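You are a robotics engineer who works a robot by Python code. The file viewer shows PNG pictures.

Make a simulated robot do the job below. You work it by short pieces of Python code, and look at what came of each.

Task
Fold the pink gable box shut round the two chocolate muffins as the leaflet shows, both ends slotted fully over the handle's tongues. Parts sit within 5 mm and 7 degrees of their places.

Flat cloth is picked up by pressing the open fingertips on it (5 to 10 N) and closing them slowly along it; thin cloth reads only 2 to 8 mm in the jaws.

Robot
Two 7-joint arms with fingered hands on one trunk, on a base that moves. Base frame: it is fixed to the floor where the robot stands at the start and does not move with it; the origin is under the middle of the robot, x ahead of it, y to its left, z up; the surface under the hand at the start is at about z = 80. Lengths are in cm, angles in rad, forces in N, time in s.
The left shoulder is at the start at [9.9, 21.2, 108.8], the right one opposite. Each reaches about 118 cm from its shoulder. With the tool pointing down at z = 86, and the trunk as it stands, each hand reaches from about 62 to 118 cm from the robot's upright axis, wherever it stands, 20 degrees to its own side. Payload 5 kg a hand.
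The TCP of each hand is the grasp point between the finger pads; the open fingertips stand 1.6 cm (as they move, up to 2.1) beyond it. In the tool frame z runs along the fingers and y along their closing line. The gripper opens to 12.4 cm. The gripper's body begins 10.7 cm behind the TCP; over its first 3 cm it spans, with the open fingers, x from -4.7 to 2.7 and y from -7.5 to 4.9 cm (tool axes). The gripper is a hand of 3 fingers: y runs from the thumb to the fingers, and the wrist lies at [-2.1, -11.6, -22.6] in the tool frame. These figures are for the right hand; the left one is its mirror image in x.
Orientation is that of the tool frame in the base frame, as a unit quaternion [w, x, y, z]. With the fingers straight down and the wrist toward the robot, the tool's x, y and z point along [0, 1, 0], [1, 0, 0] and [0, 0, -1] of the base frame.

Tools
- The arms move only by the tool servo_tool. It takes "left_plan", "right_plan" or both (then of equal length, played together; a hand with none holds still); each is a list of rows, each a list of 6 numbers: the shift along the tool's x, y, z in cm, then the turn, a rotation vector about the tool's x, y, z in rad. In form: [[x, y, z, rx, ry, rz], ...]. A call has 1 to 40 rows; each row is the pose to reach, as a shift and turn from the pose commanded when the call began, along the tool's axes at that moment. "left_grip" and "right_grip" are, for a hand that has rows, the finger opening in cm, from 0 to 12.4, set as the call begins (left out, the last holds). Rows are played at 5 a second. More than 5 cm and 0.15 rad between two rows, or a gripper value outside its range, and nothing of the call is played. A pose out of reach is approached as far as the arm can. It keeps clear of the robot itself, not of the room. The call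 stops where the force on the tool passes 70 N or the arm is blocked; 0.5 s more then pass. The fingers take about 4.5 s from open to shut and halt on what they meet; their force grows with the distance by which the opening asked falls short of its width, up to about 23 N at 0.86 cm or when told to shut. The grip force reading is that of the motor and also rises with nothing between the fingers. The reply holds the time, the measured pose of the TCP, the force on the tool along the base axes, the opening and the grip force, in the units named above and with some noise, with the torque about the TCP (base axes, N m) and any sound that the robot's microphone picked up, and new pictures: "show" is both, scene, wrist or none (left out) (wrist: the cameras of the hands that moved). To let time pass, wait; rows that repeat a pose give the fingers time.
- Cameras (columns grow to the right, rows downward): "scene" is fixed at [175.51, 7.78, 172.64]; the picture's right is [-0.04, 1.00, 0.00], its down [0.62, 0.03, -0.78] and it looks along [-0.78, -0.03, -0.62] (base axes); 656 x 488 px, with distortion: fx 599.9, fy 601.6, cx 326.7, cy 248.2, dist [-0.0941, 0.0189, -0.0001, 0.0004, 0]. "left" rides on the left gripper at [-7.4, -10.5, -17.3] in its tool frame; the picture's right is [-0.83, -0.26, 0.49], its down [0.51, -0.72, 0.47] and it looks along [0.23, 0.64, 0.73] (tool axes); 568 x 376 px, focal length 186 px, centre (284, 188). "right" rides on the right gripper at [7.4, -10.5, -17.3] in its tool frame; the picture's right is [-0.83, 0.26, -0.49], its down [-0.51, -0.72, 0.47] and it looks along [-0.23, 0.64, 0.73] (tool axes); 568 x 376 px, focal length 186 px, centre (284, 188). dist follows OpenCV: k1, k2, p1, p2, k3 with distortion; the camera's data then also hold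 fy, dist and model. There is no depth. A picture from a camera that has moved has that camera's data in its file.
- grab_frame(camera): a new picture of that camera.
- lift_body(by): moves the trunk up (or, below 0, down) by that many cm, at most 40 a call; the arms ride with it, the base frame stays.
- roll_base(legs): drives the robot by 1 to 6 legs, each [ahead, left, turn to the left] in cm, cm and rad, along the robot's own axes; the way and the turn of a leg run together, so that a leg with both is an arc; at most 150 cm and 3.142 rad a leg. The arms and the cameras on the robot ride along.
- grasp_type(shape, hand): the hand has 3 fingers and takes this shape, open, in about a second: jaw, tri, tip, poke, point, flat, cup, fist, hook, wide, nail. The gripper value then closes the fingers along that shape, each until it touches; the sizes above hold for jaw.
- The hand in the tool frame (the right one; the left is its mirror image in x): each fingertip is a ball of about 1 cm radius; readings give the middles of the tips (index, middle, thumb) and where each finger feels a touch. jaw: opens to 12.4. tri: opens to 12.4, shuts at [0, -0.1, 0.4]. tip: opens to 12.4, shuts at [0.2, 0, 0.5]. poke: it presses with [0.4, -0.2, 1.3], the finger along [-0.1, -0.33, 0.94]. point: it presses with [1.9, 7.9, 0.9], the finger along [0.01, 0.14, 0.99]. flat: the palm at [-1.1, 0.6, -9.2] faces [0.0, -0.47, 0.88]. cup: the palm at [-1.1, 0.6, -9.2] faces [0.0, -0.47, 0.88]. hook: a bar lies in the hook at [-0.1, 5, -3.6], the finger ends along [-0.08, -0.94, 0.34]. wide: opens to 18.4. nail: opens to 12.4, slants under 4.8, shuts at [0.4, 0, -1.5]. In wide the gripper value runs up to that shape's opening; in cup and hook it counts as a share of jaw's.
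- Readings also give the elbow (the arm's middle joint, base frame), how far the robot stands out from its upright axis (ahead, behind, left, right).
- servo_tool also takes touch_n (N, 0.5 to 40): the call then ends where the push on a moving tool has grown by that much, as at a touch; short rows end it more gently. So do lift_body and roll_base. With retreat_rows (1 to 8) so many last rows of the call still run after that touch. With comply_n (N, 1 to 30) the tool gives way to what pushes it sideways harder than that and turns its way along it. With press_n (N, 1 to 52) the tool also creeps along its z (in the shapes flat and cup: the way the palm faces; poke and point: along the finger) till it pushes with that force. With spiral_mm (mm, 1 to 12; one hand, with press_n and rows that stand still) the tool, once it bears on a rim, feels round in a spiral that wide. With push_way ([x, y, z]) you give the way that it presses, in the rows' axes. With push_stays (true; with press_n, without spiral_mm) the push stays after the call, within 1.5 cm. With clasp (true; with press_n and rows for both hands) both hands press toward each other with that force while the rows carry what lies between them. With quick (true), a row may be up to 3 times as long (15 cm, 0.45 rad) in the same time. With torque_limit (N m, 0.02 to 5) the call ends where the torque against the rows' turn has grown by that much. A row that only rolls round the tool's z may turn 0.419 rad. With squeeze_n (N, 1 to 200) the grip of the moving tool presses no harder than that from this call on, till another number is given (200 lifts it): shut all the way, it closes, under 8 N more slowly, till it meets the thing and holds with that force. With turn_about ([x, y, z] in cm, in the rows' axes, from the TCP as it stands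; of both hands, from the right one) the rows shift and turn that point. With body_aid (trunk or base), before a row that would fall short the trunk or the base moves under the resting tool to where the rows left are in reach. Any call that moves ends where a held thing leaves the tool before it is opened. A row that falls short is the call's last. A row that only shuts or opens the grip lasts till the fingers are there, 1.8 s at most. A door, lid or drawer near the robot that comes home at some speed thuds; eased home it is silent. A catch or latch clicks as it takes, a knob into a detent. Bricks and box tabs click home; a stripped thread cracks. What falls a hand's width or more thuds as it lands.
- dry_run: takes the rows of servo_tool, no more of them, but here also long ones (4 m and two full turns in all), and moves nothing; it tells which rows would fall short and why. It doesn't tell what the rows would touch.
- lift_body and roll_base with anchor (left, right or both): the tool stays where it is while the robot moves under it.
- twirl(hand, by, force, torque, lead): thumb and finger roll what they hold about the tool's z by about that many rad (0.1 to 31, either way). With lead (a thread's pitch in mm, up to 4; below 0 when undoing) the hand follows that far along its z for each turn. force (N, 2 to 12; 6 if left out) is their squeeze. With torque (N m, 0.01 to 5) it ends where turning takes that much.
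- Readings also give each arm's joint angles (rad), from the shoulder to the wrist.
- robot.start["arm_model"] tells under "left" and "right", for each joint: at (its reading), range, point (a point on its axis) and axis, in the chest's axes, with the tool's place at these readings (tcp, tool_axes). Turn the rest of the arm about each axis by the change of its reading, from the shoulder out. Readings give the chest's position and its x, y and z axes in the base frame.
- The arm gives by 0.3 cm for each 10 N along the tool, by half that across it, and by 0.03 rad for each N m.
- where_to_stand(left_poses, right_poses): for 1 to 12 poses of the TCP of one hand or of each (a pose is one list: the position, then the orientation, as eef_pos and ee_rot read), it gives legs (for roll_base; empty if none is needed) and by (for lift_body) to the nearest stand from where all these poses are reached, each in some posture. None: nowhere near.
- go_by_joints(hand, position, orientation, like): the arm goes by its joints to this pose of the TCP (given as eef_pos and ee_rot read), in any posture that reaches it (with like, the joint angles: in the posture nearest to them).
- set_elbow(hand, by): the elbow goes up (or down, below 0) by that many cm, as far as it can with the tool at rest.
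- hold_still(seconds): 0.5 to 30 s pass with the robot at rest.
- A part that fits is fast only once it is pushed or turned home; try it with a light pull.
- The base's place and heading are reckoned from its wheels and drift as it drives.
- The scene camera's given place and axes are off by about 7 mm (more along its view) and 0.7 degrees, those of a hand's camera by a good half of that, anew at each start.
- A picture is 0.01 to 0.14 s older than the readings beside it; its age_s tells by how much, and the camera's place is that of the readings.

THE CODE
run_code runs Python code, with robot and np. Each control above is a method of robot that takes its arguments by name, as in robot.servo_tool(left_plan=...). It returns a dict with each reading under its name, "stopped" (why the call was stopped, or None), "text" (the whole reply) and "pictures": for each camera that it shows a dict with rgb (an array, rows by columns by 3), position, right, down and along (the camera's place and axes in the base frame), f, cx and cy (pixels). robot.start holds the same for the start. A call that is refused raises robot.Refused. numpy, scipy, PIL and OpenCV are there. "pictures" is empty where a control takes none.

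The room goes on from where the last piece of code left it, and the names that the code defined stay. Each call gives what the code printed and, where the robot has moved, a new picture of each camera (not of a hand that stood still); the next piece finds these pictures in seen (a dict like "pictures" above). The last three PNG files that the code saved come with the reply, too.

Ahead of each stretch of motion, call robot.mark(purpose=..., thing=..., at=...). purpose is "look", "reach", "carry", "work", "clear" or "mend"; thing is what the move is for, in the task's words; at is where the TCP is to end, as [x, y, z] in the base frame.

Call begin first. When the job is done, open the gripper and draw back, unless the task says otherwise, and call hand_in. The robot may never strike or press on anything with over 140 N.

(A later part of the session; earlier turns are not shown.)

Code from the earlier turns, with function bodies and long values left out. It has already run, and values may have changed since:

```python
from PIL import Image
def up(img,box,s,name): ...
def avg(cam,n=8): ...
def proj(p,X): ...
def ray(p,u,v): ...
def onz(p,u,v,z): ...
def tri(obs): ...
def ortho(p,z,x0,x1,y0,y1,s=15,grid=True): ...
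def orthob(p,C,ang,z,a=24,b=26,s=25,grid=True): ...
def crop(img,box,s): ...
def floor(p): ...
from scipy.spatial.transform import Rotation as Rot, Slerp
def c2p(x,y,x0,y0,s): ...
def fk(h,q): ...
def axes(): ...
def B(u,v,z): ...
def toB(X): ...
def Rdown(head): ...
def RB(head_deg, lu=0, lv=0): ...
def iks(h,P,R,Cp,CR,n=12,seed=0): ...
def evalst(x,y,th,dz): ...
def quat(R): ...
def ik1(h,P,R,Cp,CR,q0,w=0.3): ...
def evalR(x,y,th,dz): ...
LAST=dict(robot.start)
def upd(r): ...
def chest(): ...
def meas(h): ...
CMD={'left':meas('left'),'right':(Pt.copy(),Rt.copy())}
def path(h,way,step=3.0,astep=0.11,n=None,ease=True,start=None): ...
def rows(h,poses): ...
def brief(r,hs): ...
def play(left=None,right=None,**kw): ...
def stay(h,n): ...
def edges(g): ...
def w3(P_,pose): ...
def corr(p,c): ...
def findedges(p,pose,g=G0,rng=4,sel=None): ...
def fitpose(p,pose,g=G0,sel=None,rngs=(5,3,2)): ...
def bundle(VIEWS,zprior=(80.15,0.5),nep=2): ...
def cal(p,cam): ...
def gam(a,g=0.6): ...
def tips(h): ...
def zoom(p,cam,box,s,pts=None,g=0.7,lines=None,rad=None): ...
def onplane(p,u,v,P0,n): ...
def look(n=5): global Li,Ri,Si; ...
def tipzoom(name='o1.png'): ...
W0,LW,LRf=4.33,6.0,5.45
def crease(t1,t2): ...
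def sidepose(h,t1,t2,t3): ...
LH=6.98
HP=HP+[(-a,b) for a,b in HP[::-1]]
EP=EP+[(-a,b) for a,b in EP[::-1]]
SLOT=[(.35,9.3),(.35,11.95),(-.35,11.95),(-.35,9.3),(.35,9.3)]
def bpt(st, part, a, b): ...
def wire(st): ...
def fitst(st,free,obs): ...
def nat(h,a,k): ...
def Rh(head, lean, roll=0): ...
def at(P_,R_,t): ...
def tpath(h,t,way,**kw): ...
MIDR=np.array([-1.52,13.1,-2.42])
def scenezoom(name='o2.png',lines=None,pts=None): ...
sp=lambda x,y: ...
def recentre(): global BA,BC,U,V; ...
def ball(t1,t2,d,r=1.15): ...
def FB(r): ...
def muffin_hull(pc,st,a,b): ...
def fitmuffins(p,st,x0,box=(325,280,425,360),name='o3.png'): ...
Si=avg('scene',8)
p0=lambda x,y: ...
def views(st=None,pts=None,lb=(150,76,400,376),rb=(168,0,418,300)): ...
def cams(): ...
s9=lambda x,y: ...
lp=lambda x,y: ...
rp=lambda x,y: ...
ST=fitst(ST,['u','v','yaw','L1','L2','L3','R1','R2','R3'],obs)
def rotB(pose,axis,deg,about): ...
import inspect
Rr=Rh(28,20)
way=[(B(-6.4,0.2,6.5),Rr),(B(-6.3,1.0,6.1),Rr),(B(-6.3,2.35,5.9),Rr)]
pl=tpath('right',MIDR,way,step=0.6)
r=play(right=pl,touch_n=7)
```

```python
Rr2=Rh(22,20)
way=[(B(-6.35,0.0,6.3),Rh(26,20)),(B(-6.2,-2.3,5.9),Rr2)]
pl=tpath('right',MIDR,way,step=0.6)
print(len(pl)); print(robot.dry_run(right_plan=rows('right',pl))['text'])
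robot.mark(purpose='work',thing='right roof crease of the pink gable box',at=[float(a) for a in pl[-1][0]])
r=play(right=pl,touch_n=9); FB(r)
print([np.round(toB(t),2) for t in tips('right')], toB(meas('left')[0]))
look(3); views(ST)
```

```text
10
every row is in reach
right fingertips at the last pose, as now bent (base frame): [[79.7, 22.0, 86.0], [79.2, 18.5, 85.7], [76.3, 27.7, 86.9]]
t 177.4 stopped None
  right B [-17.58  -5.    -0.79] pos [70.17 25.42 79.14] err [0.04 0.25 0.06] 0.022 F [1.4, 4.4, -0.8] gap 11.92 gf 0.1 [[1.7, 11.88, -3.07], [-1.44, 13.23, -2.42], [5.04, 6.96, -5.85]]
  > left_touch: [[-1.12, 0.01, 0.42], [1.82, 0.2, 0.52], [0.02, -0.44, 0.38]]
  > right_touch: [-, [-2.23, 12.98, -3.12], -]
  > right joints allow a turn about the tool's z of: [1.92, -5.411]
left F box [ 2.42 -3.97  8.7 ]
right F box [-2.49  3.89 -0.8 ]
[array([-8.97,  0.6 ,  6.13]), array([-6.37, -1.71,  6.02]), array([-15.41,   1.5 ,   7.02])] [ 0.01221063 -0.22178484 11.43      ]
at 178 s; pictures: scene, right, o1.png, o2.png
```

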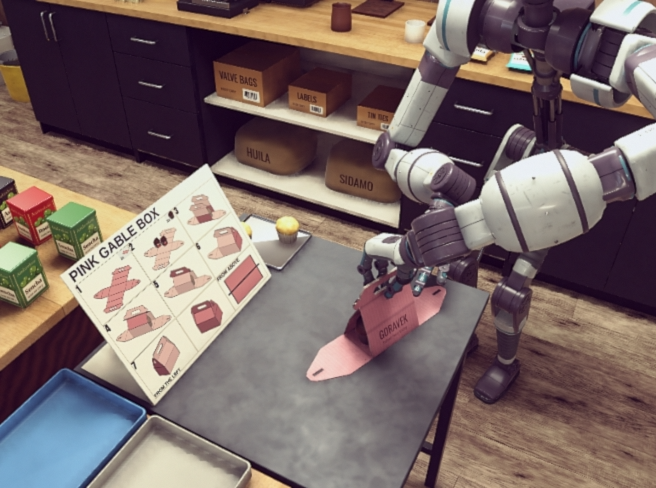

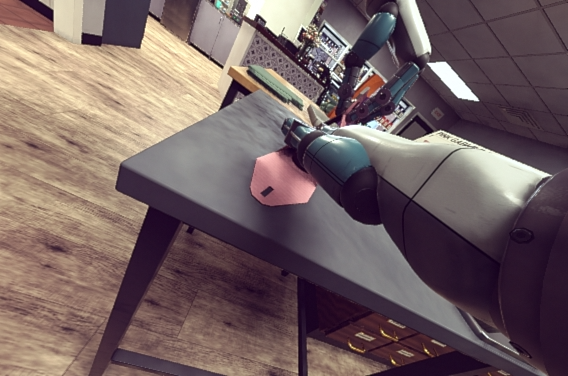

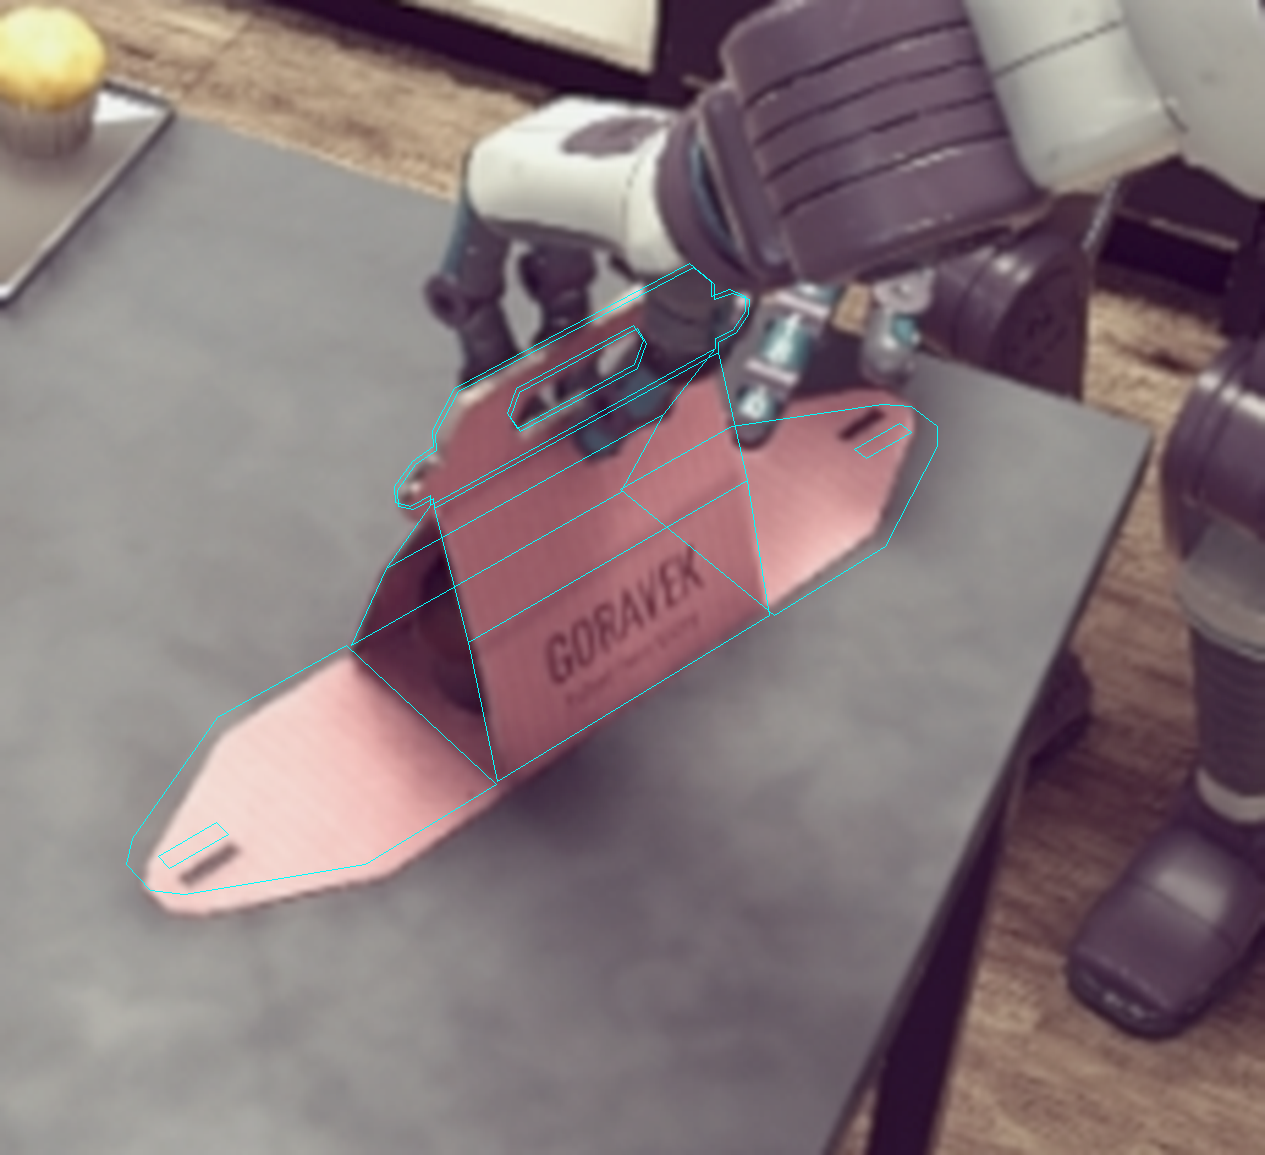

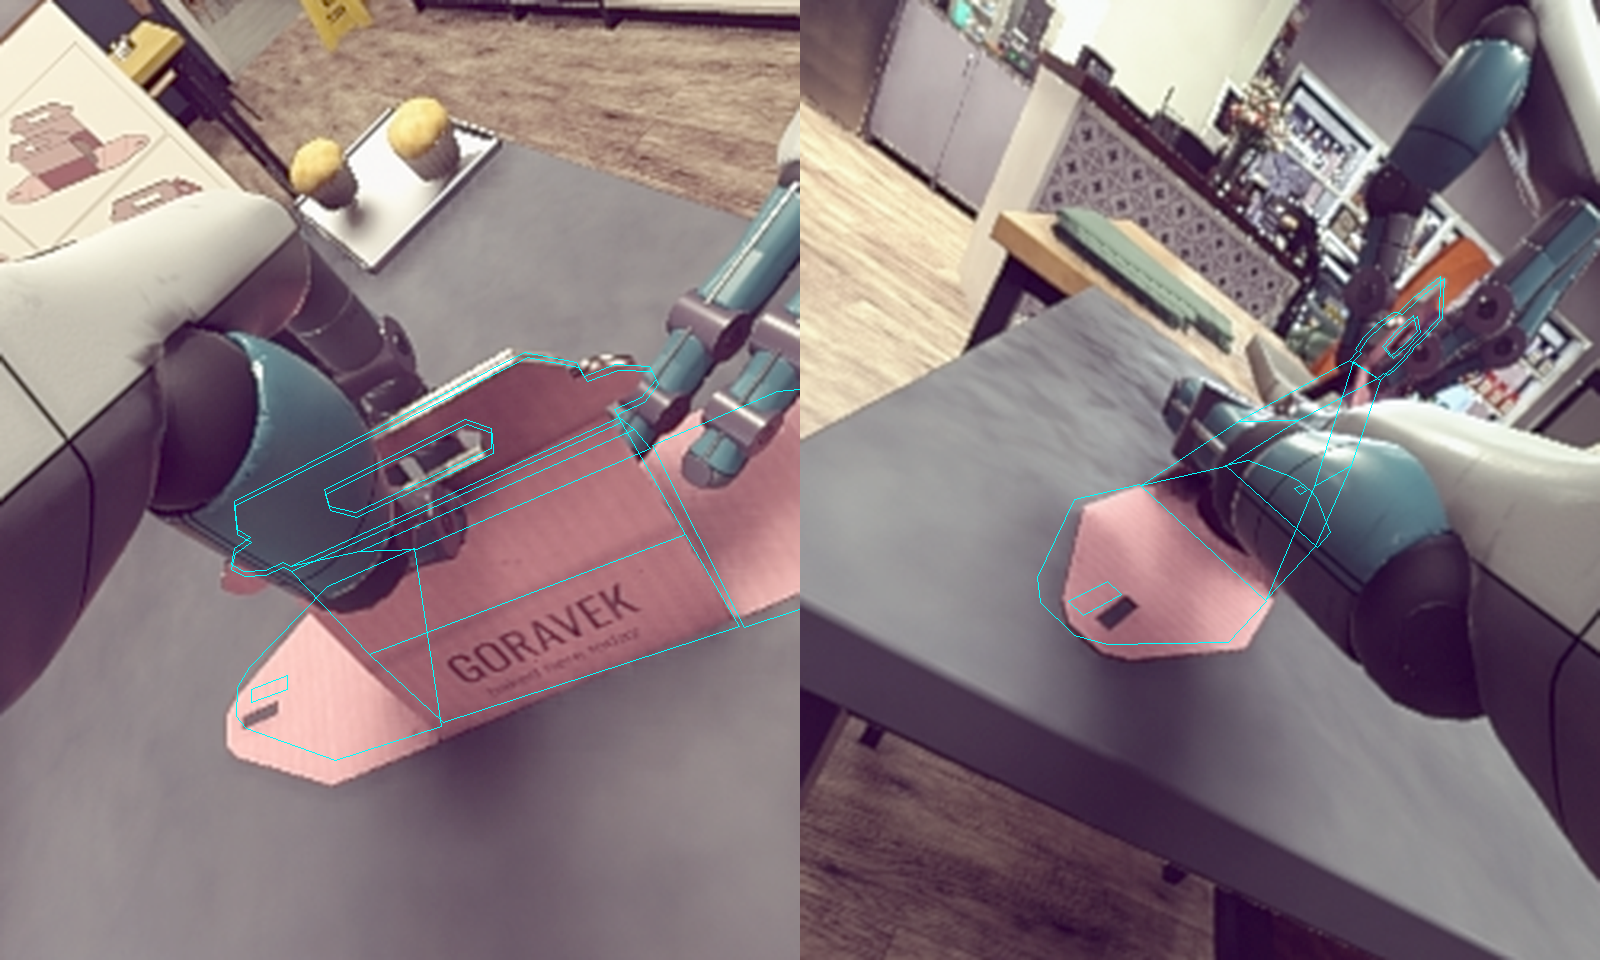

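```python
look(6)
print(EP,SLOT,HP)
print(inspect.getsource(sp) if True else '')
Image.fromarray(zoom(Si,'scene',(330,280,400,365),13,g=0.6)).save('a.png')
Image.fromarray(zoom(Ri,'right',(260,80,400,200),9,g=0.6)).save('b.png')
Image.fromarray(zoom(Li,'left',(300,170,420,290),9,g=0.6)).save('c.png')
```

```text
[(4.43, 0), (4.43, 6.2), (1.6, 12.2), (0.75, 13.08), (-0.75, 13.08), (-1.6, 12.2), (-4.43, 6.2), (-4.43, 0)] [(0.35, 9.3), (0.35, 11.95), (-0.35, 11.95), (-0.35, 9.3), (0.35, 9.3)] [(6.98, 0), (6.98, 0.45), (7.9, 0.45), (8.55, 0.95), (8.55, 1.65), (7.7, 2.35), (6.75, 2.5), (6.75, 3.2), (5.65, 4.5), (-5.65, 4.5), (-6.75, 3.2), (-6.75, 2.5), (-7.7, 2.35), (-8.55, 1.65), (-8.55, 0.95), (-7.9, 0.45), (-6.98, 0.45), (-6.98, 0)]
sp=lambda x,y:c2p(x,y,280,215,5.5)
at 178 s; pictures: a.png, b.png, c.png
```

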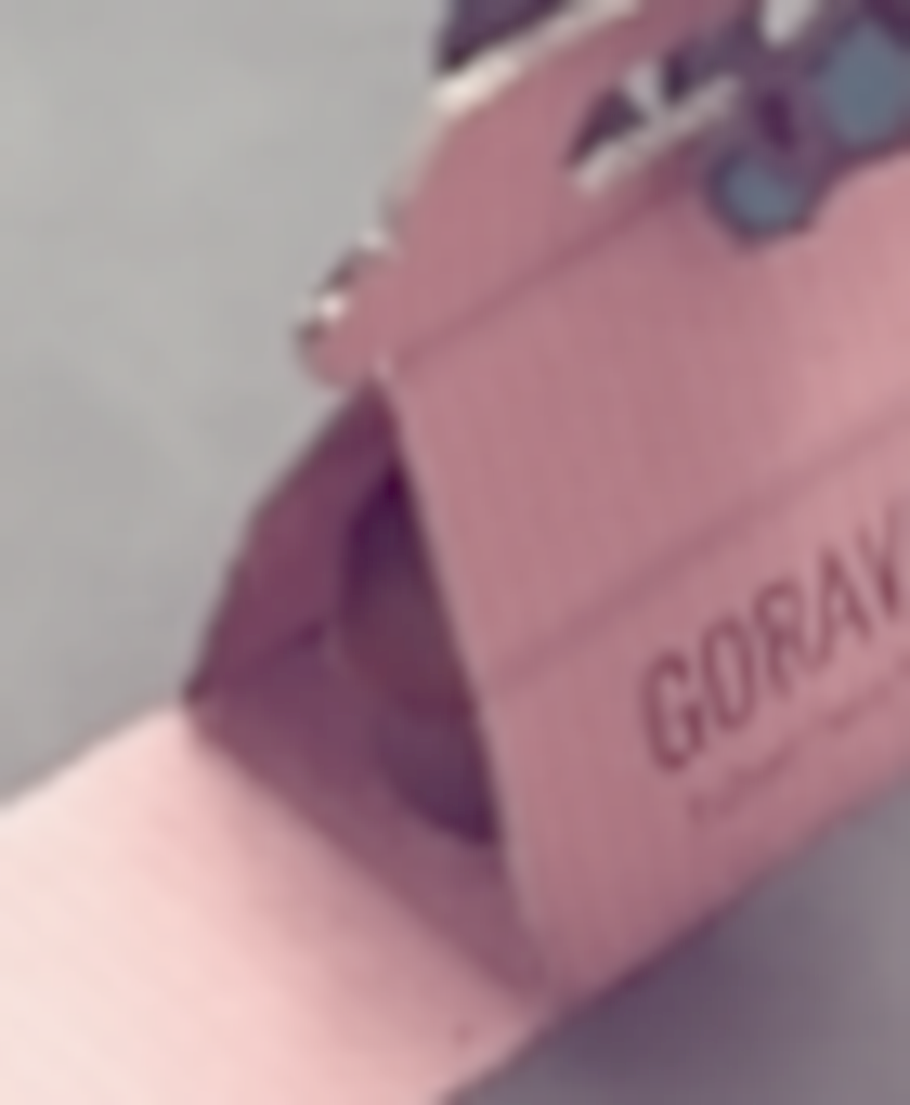

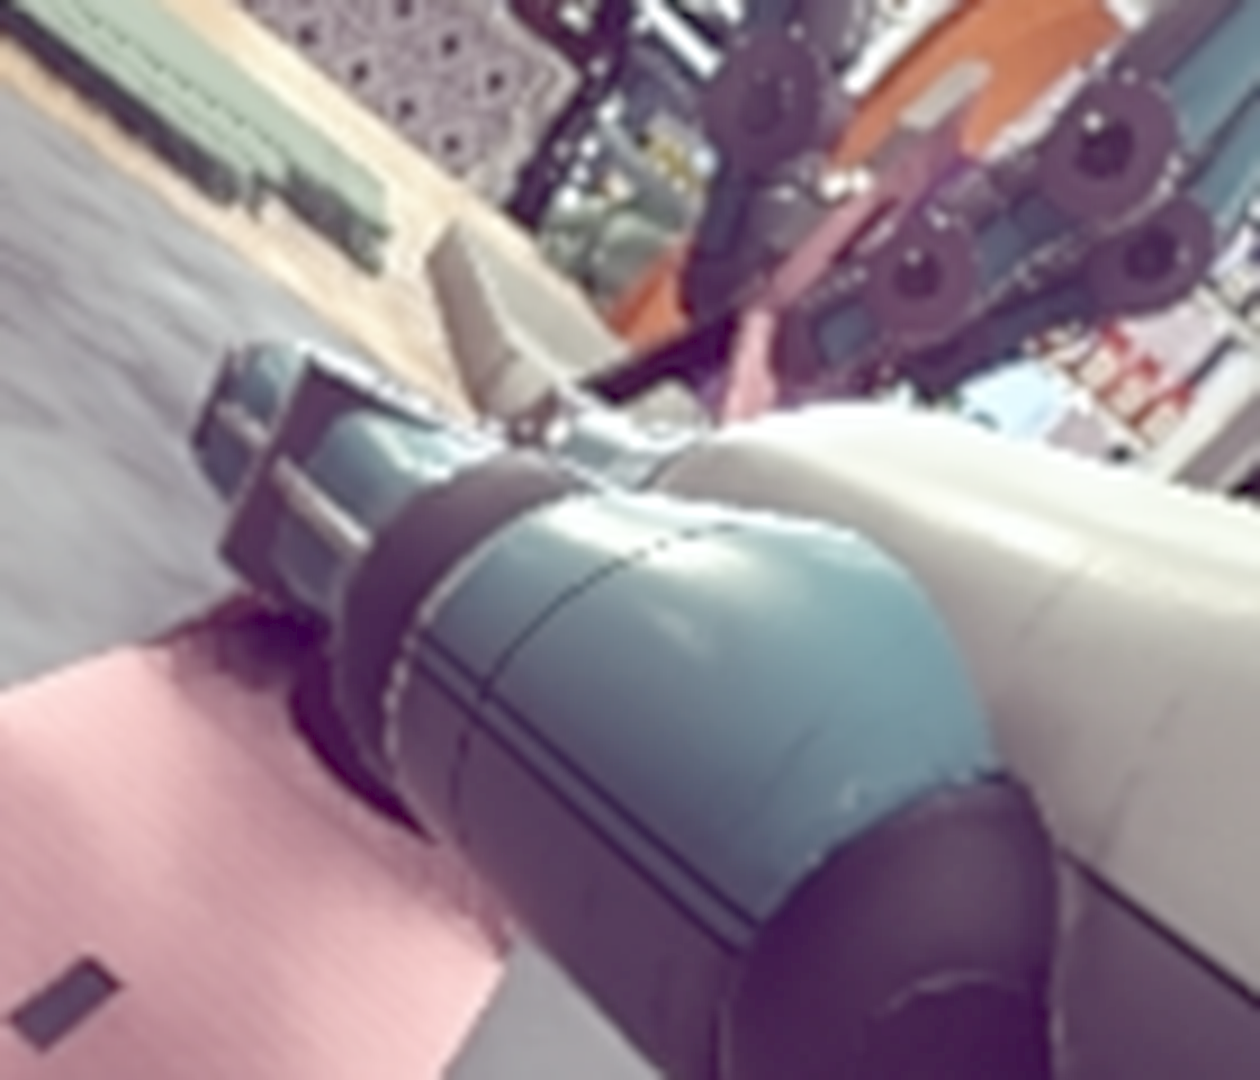

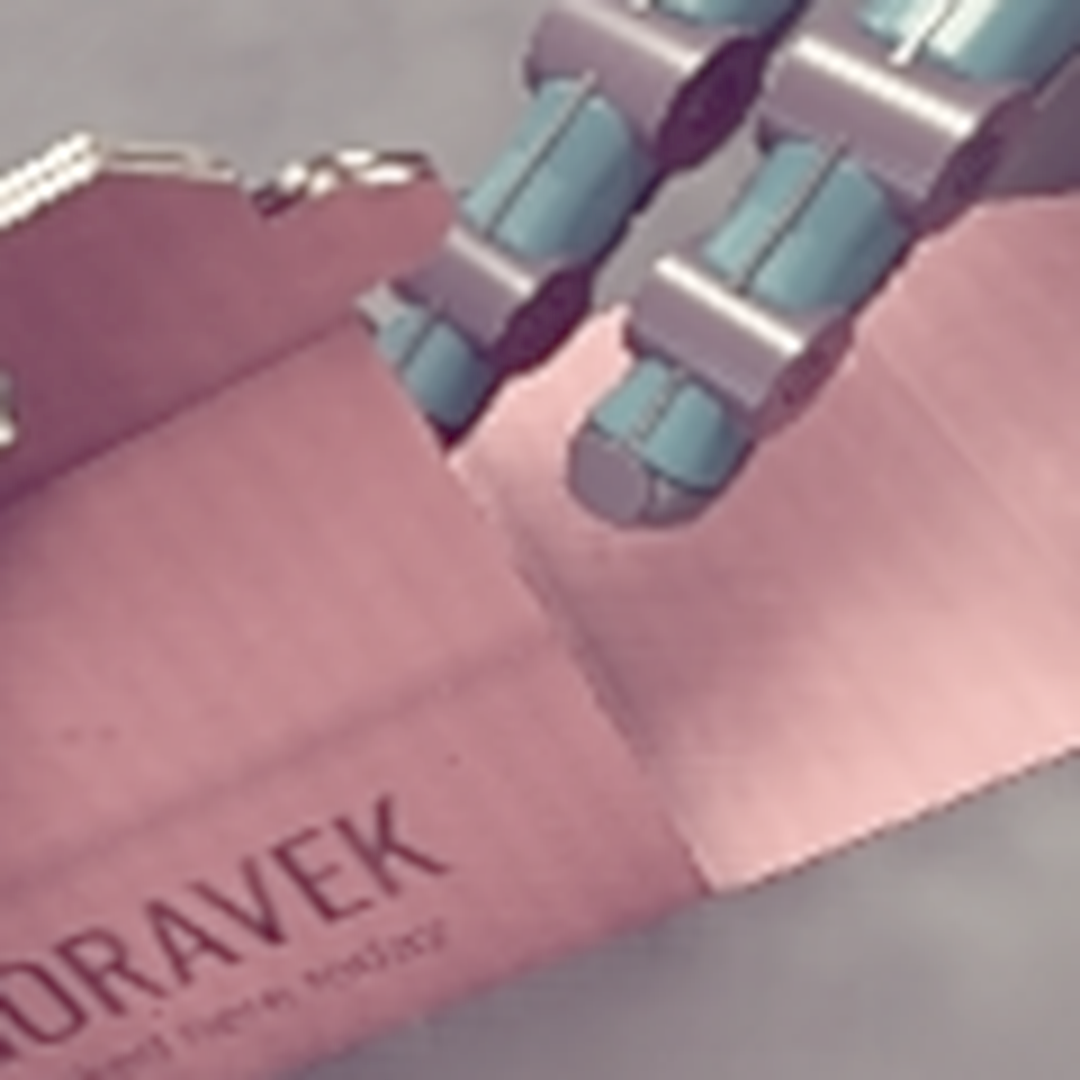

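```python
S_,L_,R_=cal(Si,'scene'),cal(Li,'left'),cal(Ri,'right')
a_=lambda x,y:c2p(x,y,330,280,13); b_=lambda x,y:c2p(x,y,260,80,9); c_=lambda x,y:c2p(x,y,300,170,9)
obs=[(S_,('EF',-4.43,6.2),sp(225,738)),(S_,('EF',4.43,6.2),sp(388,878)),(S_,('EF',0,10.62),sp(211,864)),(S_,('EN',0,10.62),sp(862,425)),
(S_,('R1',LH,0),a_(188,700)),(S_,('R1',LH,LW),a_(258,517)),(S_,('R2',LH,LRf),a_(378,366)),(S_,('L2',LH,LRf),a_(388,372)),(S_,('L1',LH,LW),a_(483,695)),
(R_,('EN',0,10.62),b_(65,1003)),(L_,('L1',-LH,0),c_(712,888)),(L_,('L1',-LH,LW),c_(555,635)),(L_,('L2',-LH,LRf),c_(358,318)),(L_,('L3',-5.65,4.5),c_(100,158)),(S_,('L3',5.65,4.5),a_(448,105))]
st=fitst(ST,['u','v','yaw','L1','L2','L3','R1','R2'],obs)
st['R3']=180-st['L3']
for k in [('L2',0,LRf),('R2',0,LRf),('R1',-LH,LW)]: print(k,toB(bpt(st,*k)))
views(st)
```

```text
{'u': 0.21, 'v': 0.11, 'z': 0.0, 'yaw': 3.54, 'roll': 0.0, 'pitch': 0.0, 'L1': 110.28, 'L2': 116.3, 'L3': 94.63, 'R1': 106.42, 'R2': 115.55, 'R3': 83.0, 'EF': 0.0, 'EN': 0.0} res [-0.4 -0.  -0.9  0.1 -0.3  0.8 -0.1  0.9 -0.8  0.9  0.1 -0.1 -0.2  0.2
 -0.6  0.6 -0.5 -0.   0.7  0.7  0.9  0.3  0.5 -0.2  0.9  0.2  0.8 -0.1
 -0.6  0.2]
('L2', 0, 5.45) [ 0.2212545  -0.05043044 10.66416547]
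('R2', 0, 5.45) [ 0.2285758  -0.16887098 10.82198737]
('R1', -6.98, 6.0) [-6.59307874 -2.94603315  5.905149  ]
at 178 s; pictures: o1.png, o2.png
```

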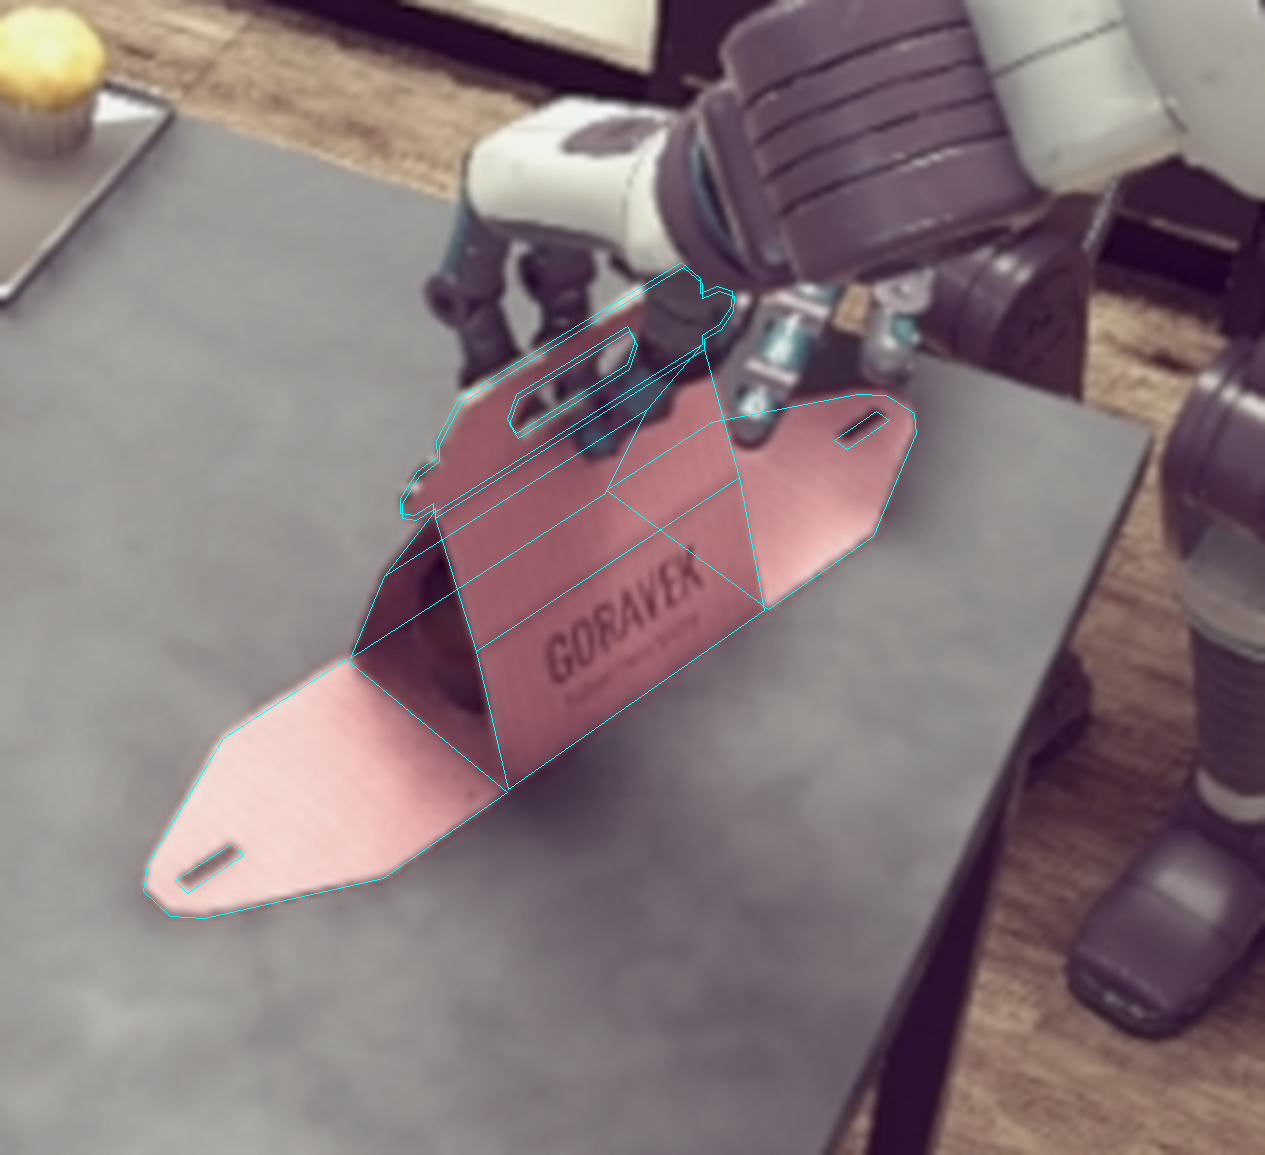

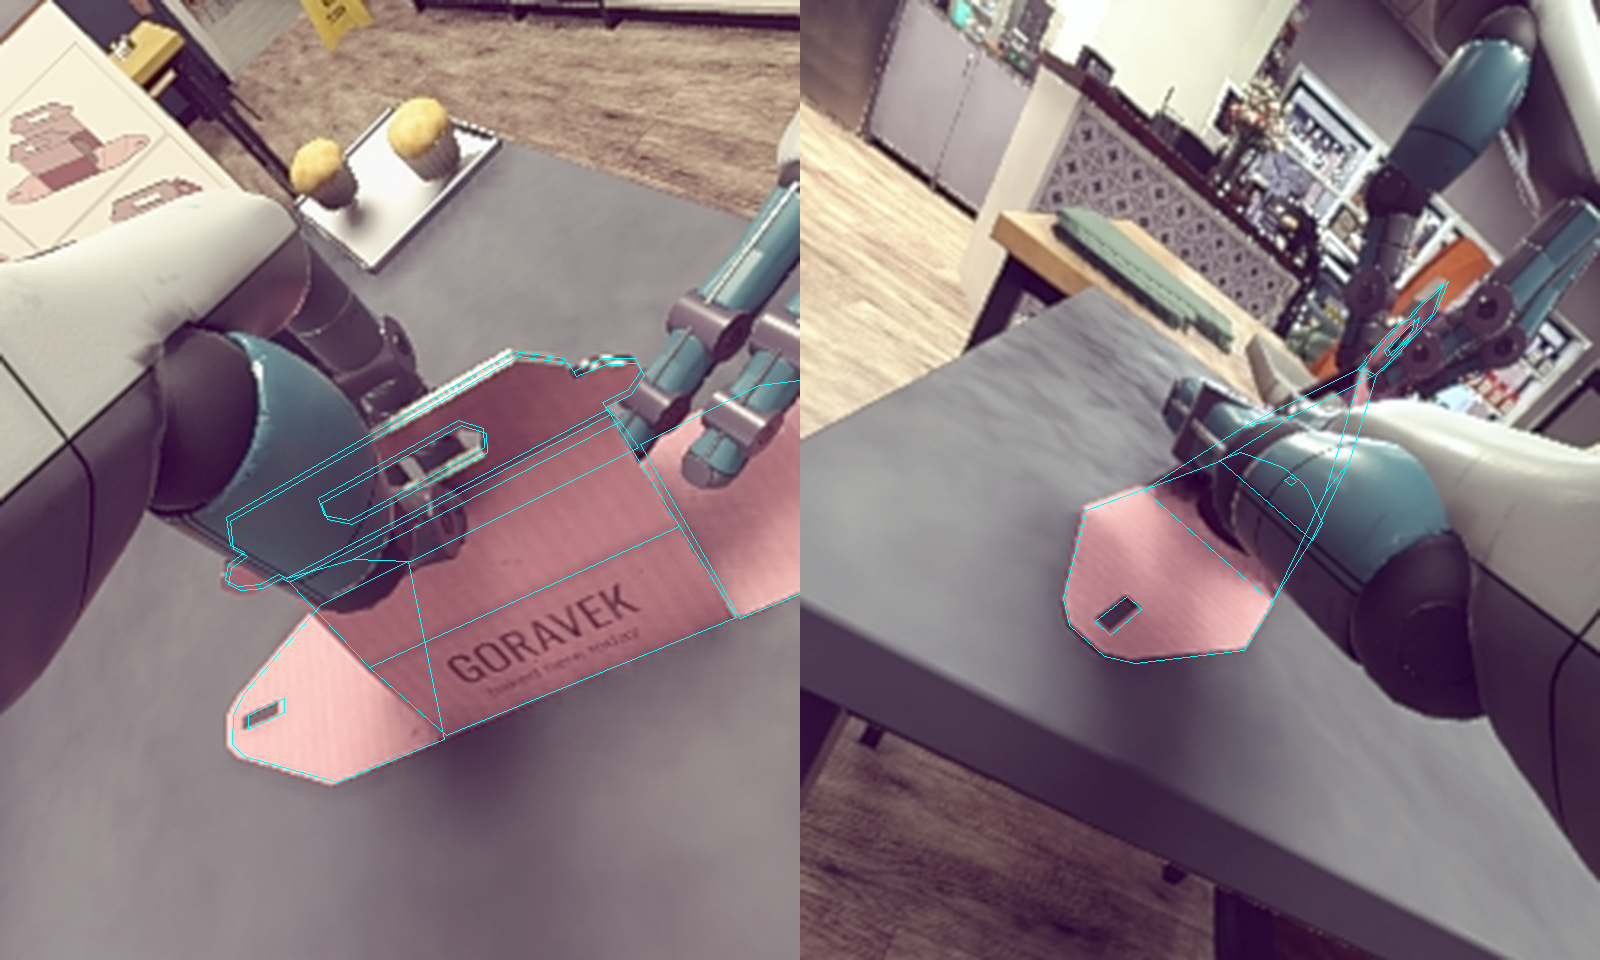

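```python
ST.update(st); recentre()
Rl=RB(-89,0,8)
print(Rot.from_matrix(Rl.T@CMD['left'][1]).as_rotvec())
pr=tpath('right',MIDR,[(B(-6.7,0.0,6.3),Rh(20,20))],n=4)
pl=path('left',[(B(-0.25,-0.1,11.55),CMD['left'][1])],n=4)
robot.mark(purpose='mend',thing='handle of the pink gable box',at=[float(a) for a in B(-0.2,-0.25,12.4)])
r=play(left=pl,right=pr); FB(r)
pl=path('left',[(B(-0.25,-0.1,11.6),CMD['left'][1])],n=3)+path('left',[(B(-0.2,-0.25,12.4),Rl)],n=4)
r=play(left=pl,left_grip=3.2); FB(r)
look(3); views(ST)
```

```text
box [85.48 15.01 79.93] -0.815
[ 0.06999878 -0.00332998  0.00697077]
t 179.6 stopped None
  left B [-0.04 -0.12 11.52] pos [85.37 14.96 91.45] err [ 0.13 -0.16 -0.03] 0.003 F [-1.6, 1.3, 1.9] gap 0.4 gf 19.6 [[-1.01, 0.67, 0.52], [1.53, 0.85, 0.43], [0.01, -1.27, 0.19]]
  right B [-18.16  -2.55  -0.56] pos [71.17 26.48 79.37] err [-0.15  0.07 -0.11] 0.01 F [0.3, -0.7, -0.5] gap 11.92 gf 0.1 [[1.7, 11.88, -3.07], [-1.54, 13.04, -2.39], [5.04, 6.96, -5.85]]
  > left_touch: [[-1.03, -0.08, 0.37], [1.5, 0.0, 0.32], [-0.05, -0.36, 0.23]]
  > left joints allow a turn about the tool's z of: [5.236, -0.524]
  > right joints allow a turn about the tool's z of: [1.92, -5.411]
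left F box [-2.04 -0.27  1.9 ]
right F box [ 0.72 -0.26 -0.5 ]
t 182.5 stopped None
  left B [-0.06 -0.17 12.29] pos [85.32 14.94 92.22] err [ 0.15 -0.05 -0.11] 0.004 F [-0.2, 0.5, -1.0] gap 2.23 gf 1.1 [[-0.97, 1.83, 0.41], [1.6, 1.87, 0.44], [-0.01, -2.17, 0.27]]
  > left_touch: [-, [1.6, 0.99, 0.49], [-0.02, -1.12, 0.7]]
  > left joints allow a turn about the tool's z of: [5.411, -0.698]
left F box [-0.5  0.2 -1. ]
right F box [0.57 0.02 0.  ]
at 182 s; pictures: scene, right, left, o1.png, o2.png
```

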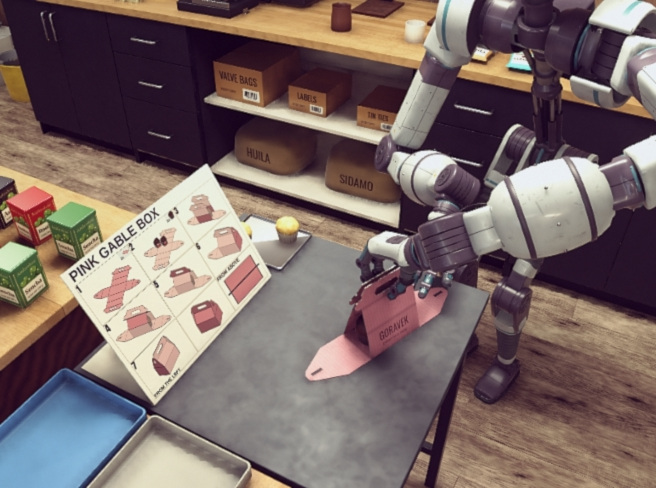

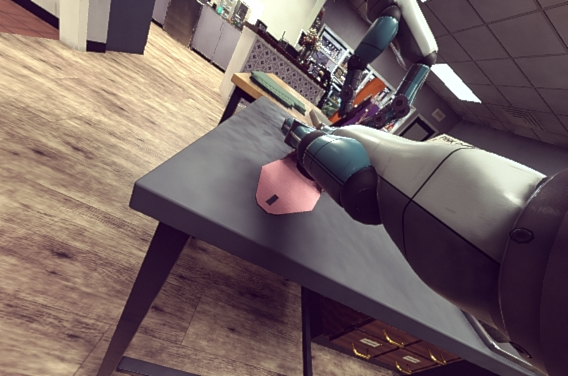

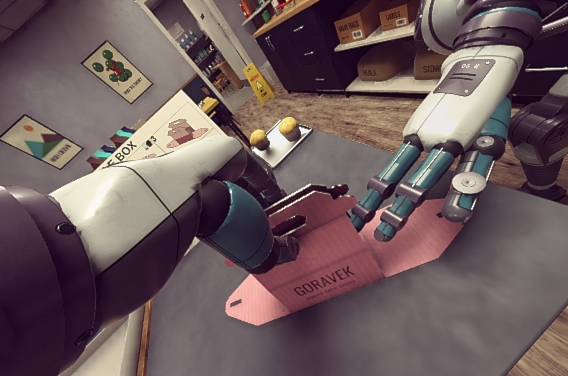

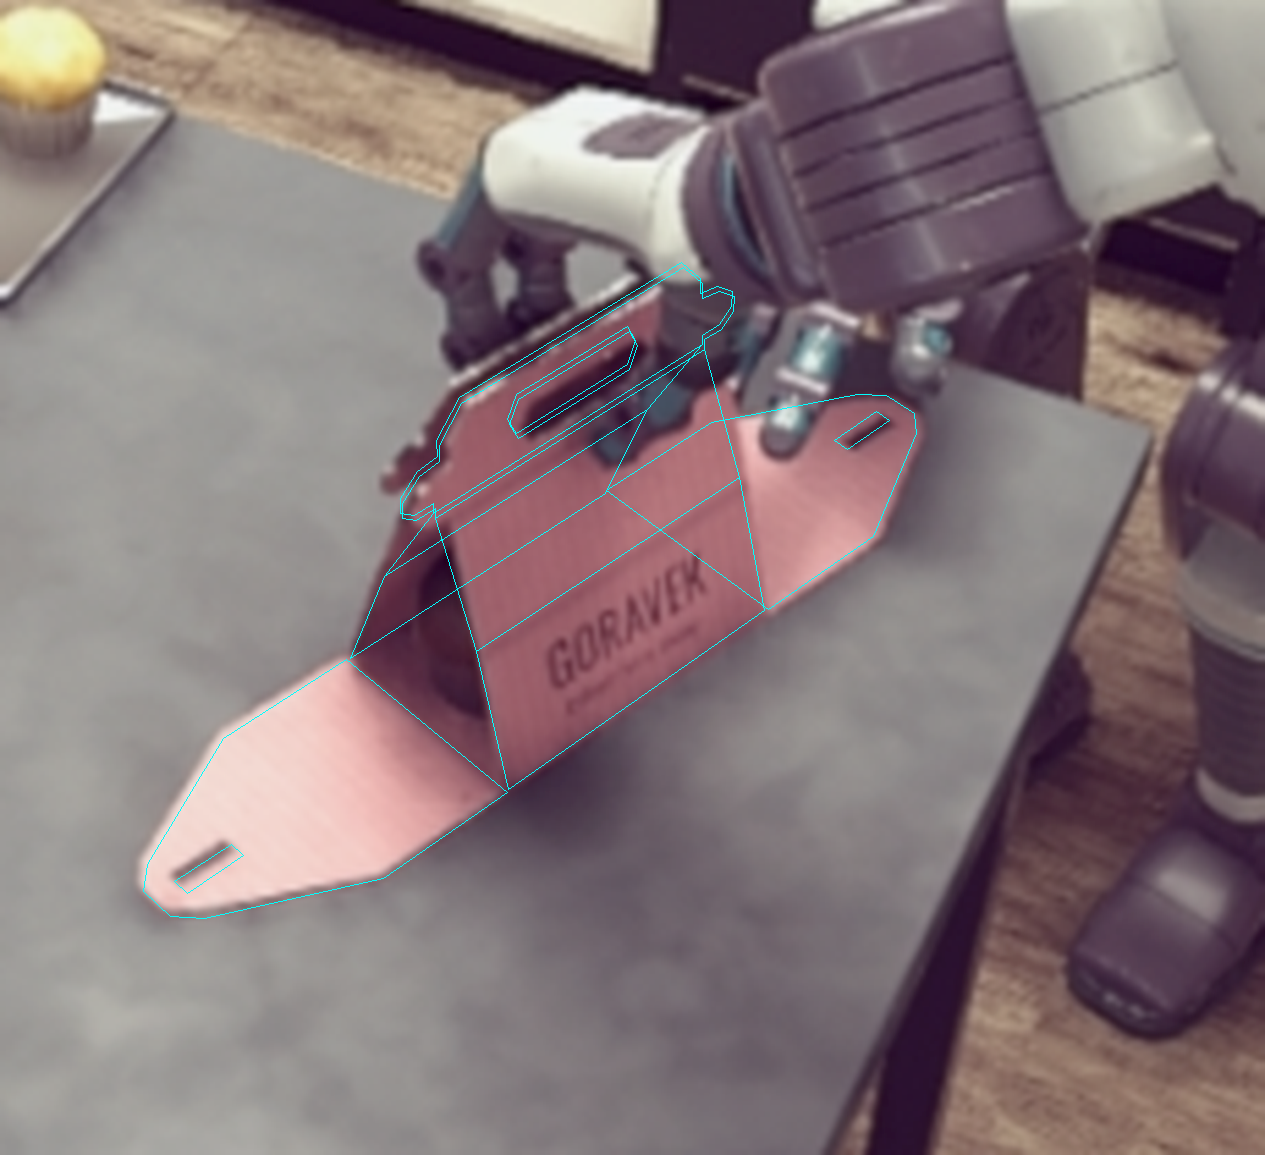

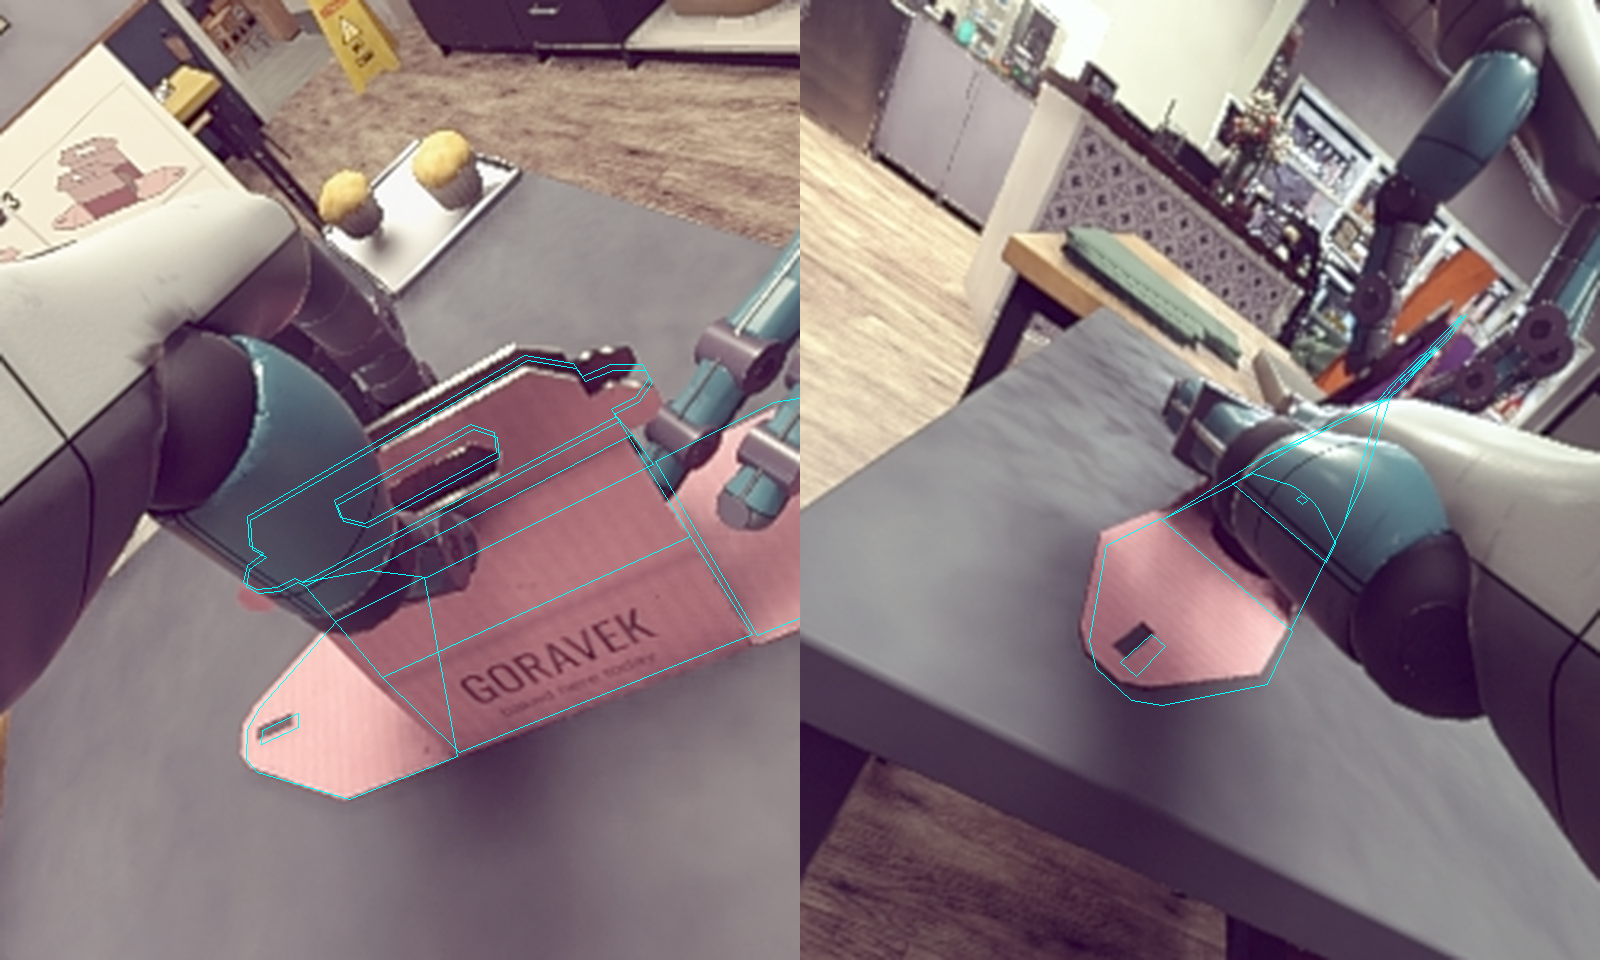

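```python
robot.mark(purpose='reach',thing='handle of the pink gable box',at=[float(a) for a in B(-0.15,-0.2,12.5)])
pl=path('left',[(B(-0.15,-0.2,12.5),Rl)],n=3)
r=play(left=pl+[pl[-1]]*4,left_grip=0,squeeze_n=20); FB(r)
print([np.round(toB(t),2) for t in tips('left')])
look(4); views(ST)
Image.fromarray(zoom(Li,'left',(220,170,380,290),8,g=0.6,pts=list(tips('left')))).save('c.png')
```

```text
t 184.5 stopped None
  left B [ 0.04 -0.22 12.58] pos [85.35 14.83 92.51] err [ 0.11 -0.15  0.08] 0.004 F [-0.3, -0.6, 0.4] gap 0.5 gf 20.1 [[-0.83, 0.89, 0.4], [1.61, 0.9, 0.36], [-0.1, -0.99, 0.18]]
  > left_touch: [[-0.77, 0.19, 0.23], [1.6, 0.3, 0.26], [-0.09, -0.09, 0.49]]
  > left joints allow a turn about the tool's z of: [5.411, -0.698]
left F box [-0.21 -0.4  -0.7 ]
right F box [-0.02 -0.01 -0.04]
[array([-0.78, -1.17, 12.31]), array([ 1.66, -1.14, 12.34]), array([-0.07,  0.73, 12.27])]
at 185 s; pictures: scene, left, o1.png, o2.png, c.png
```

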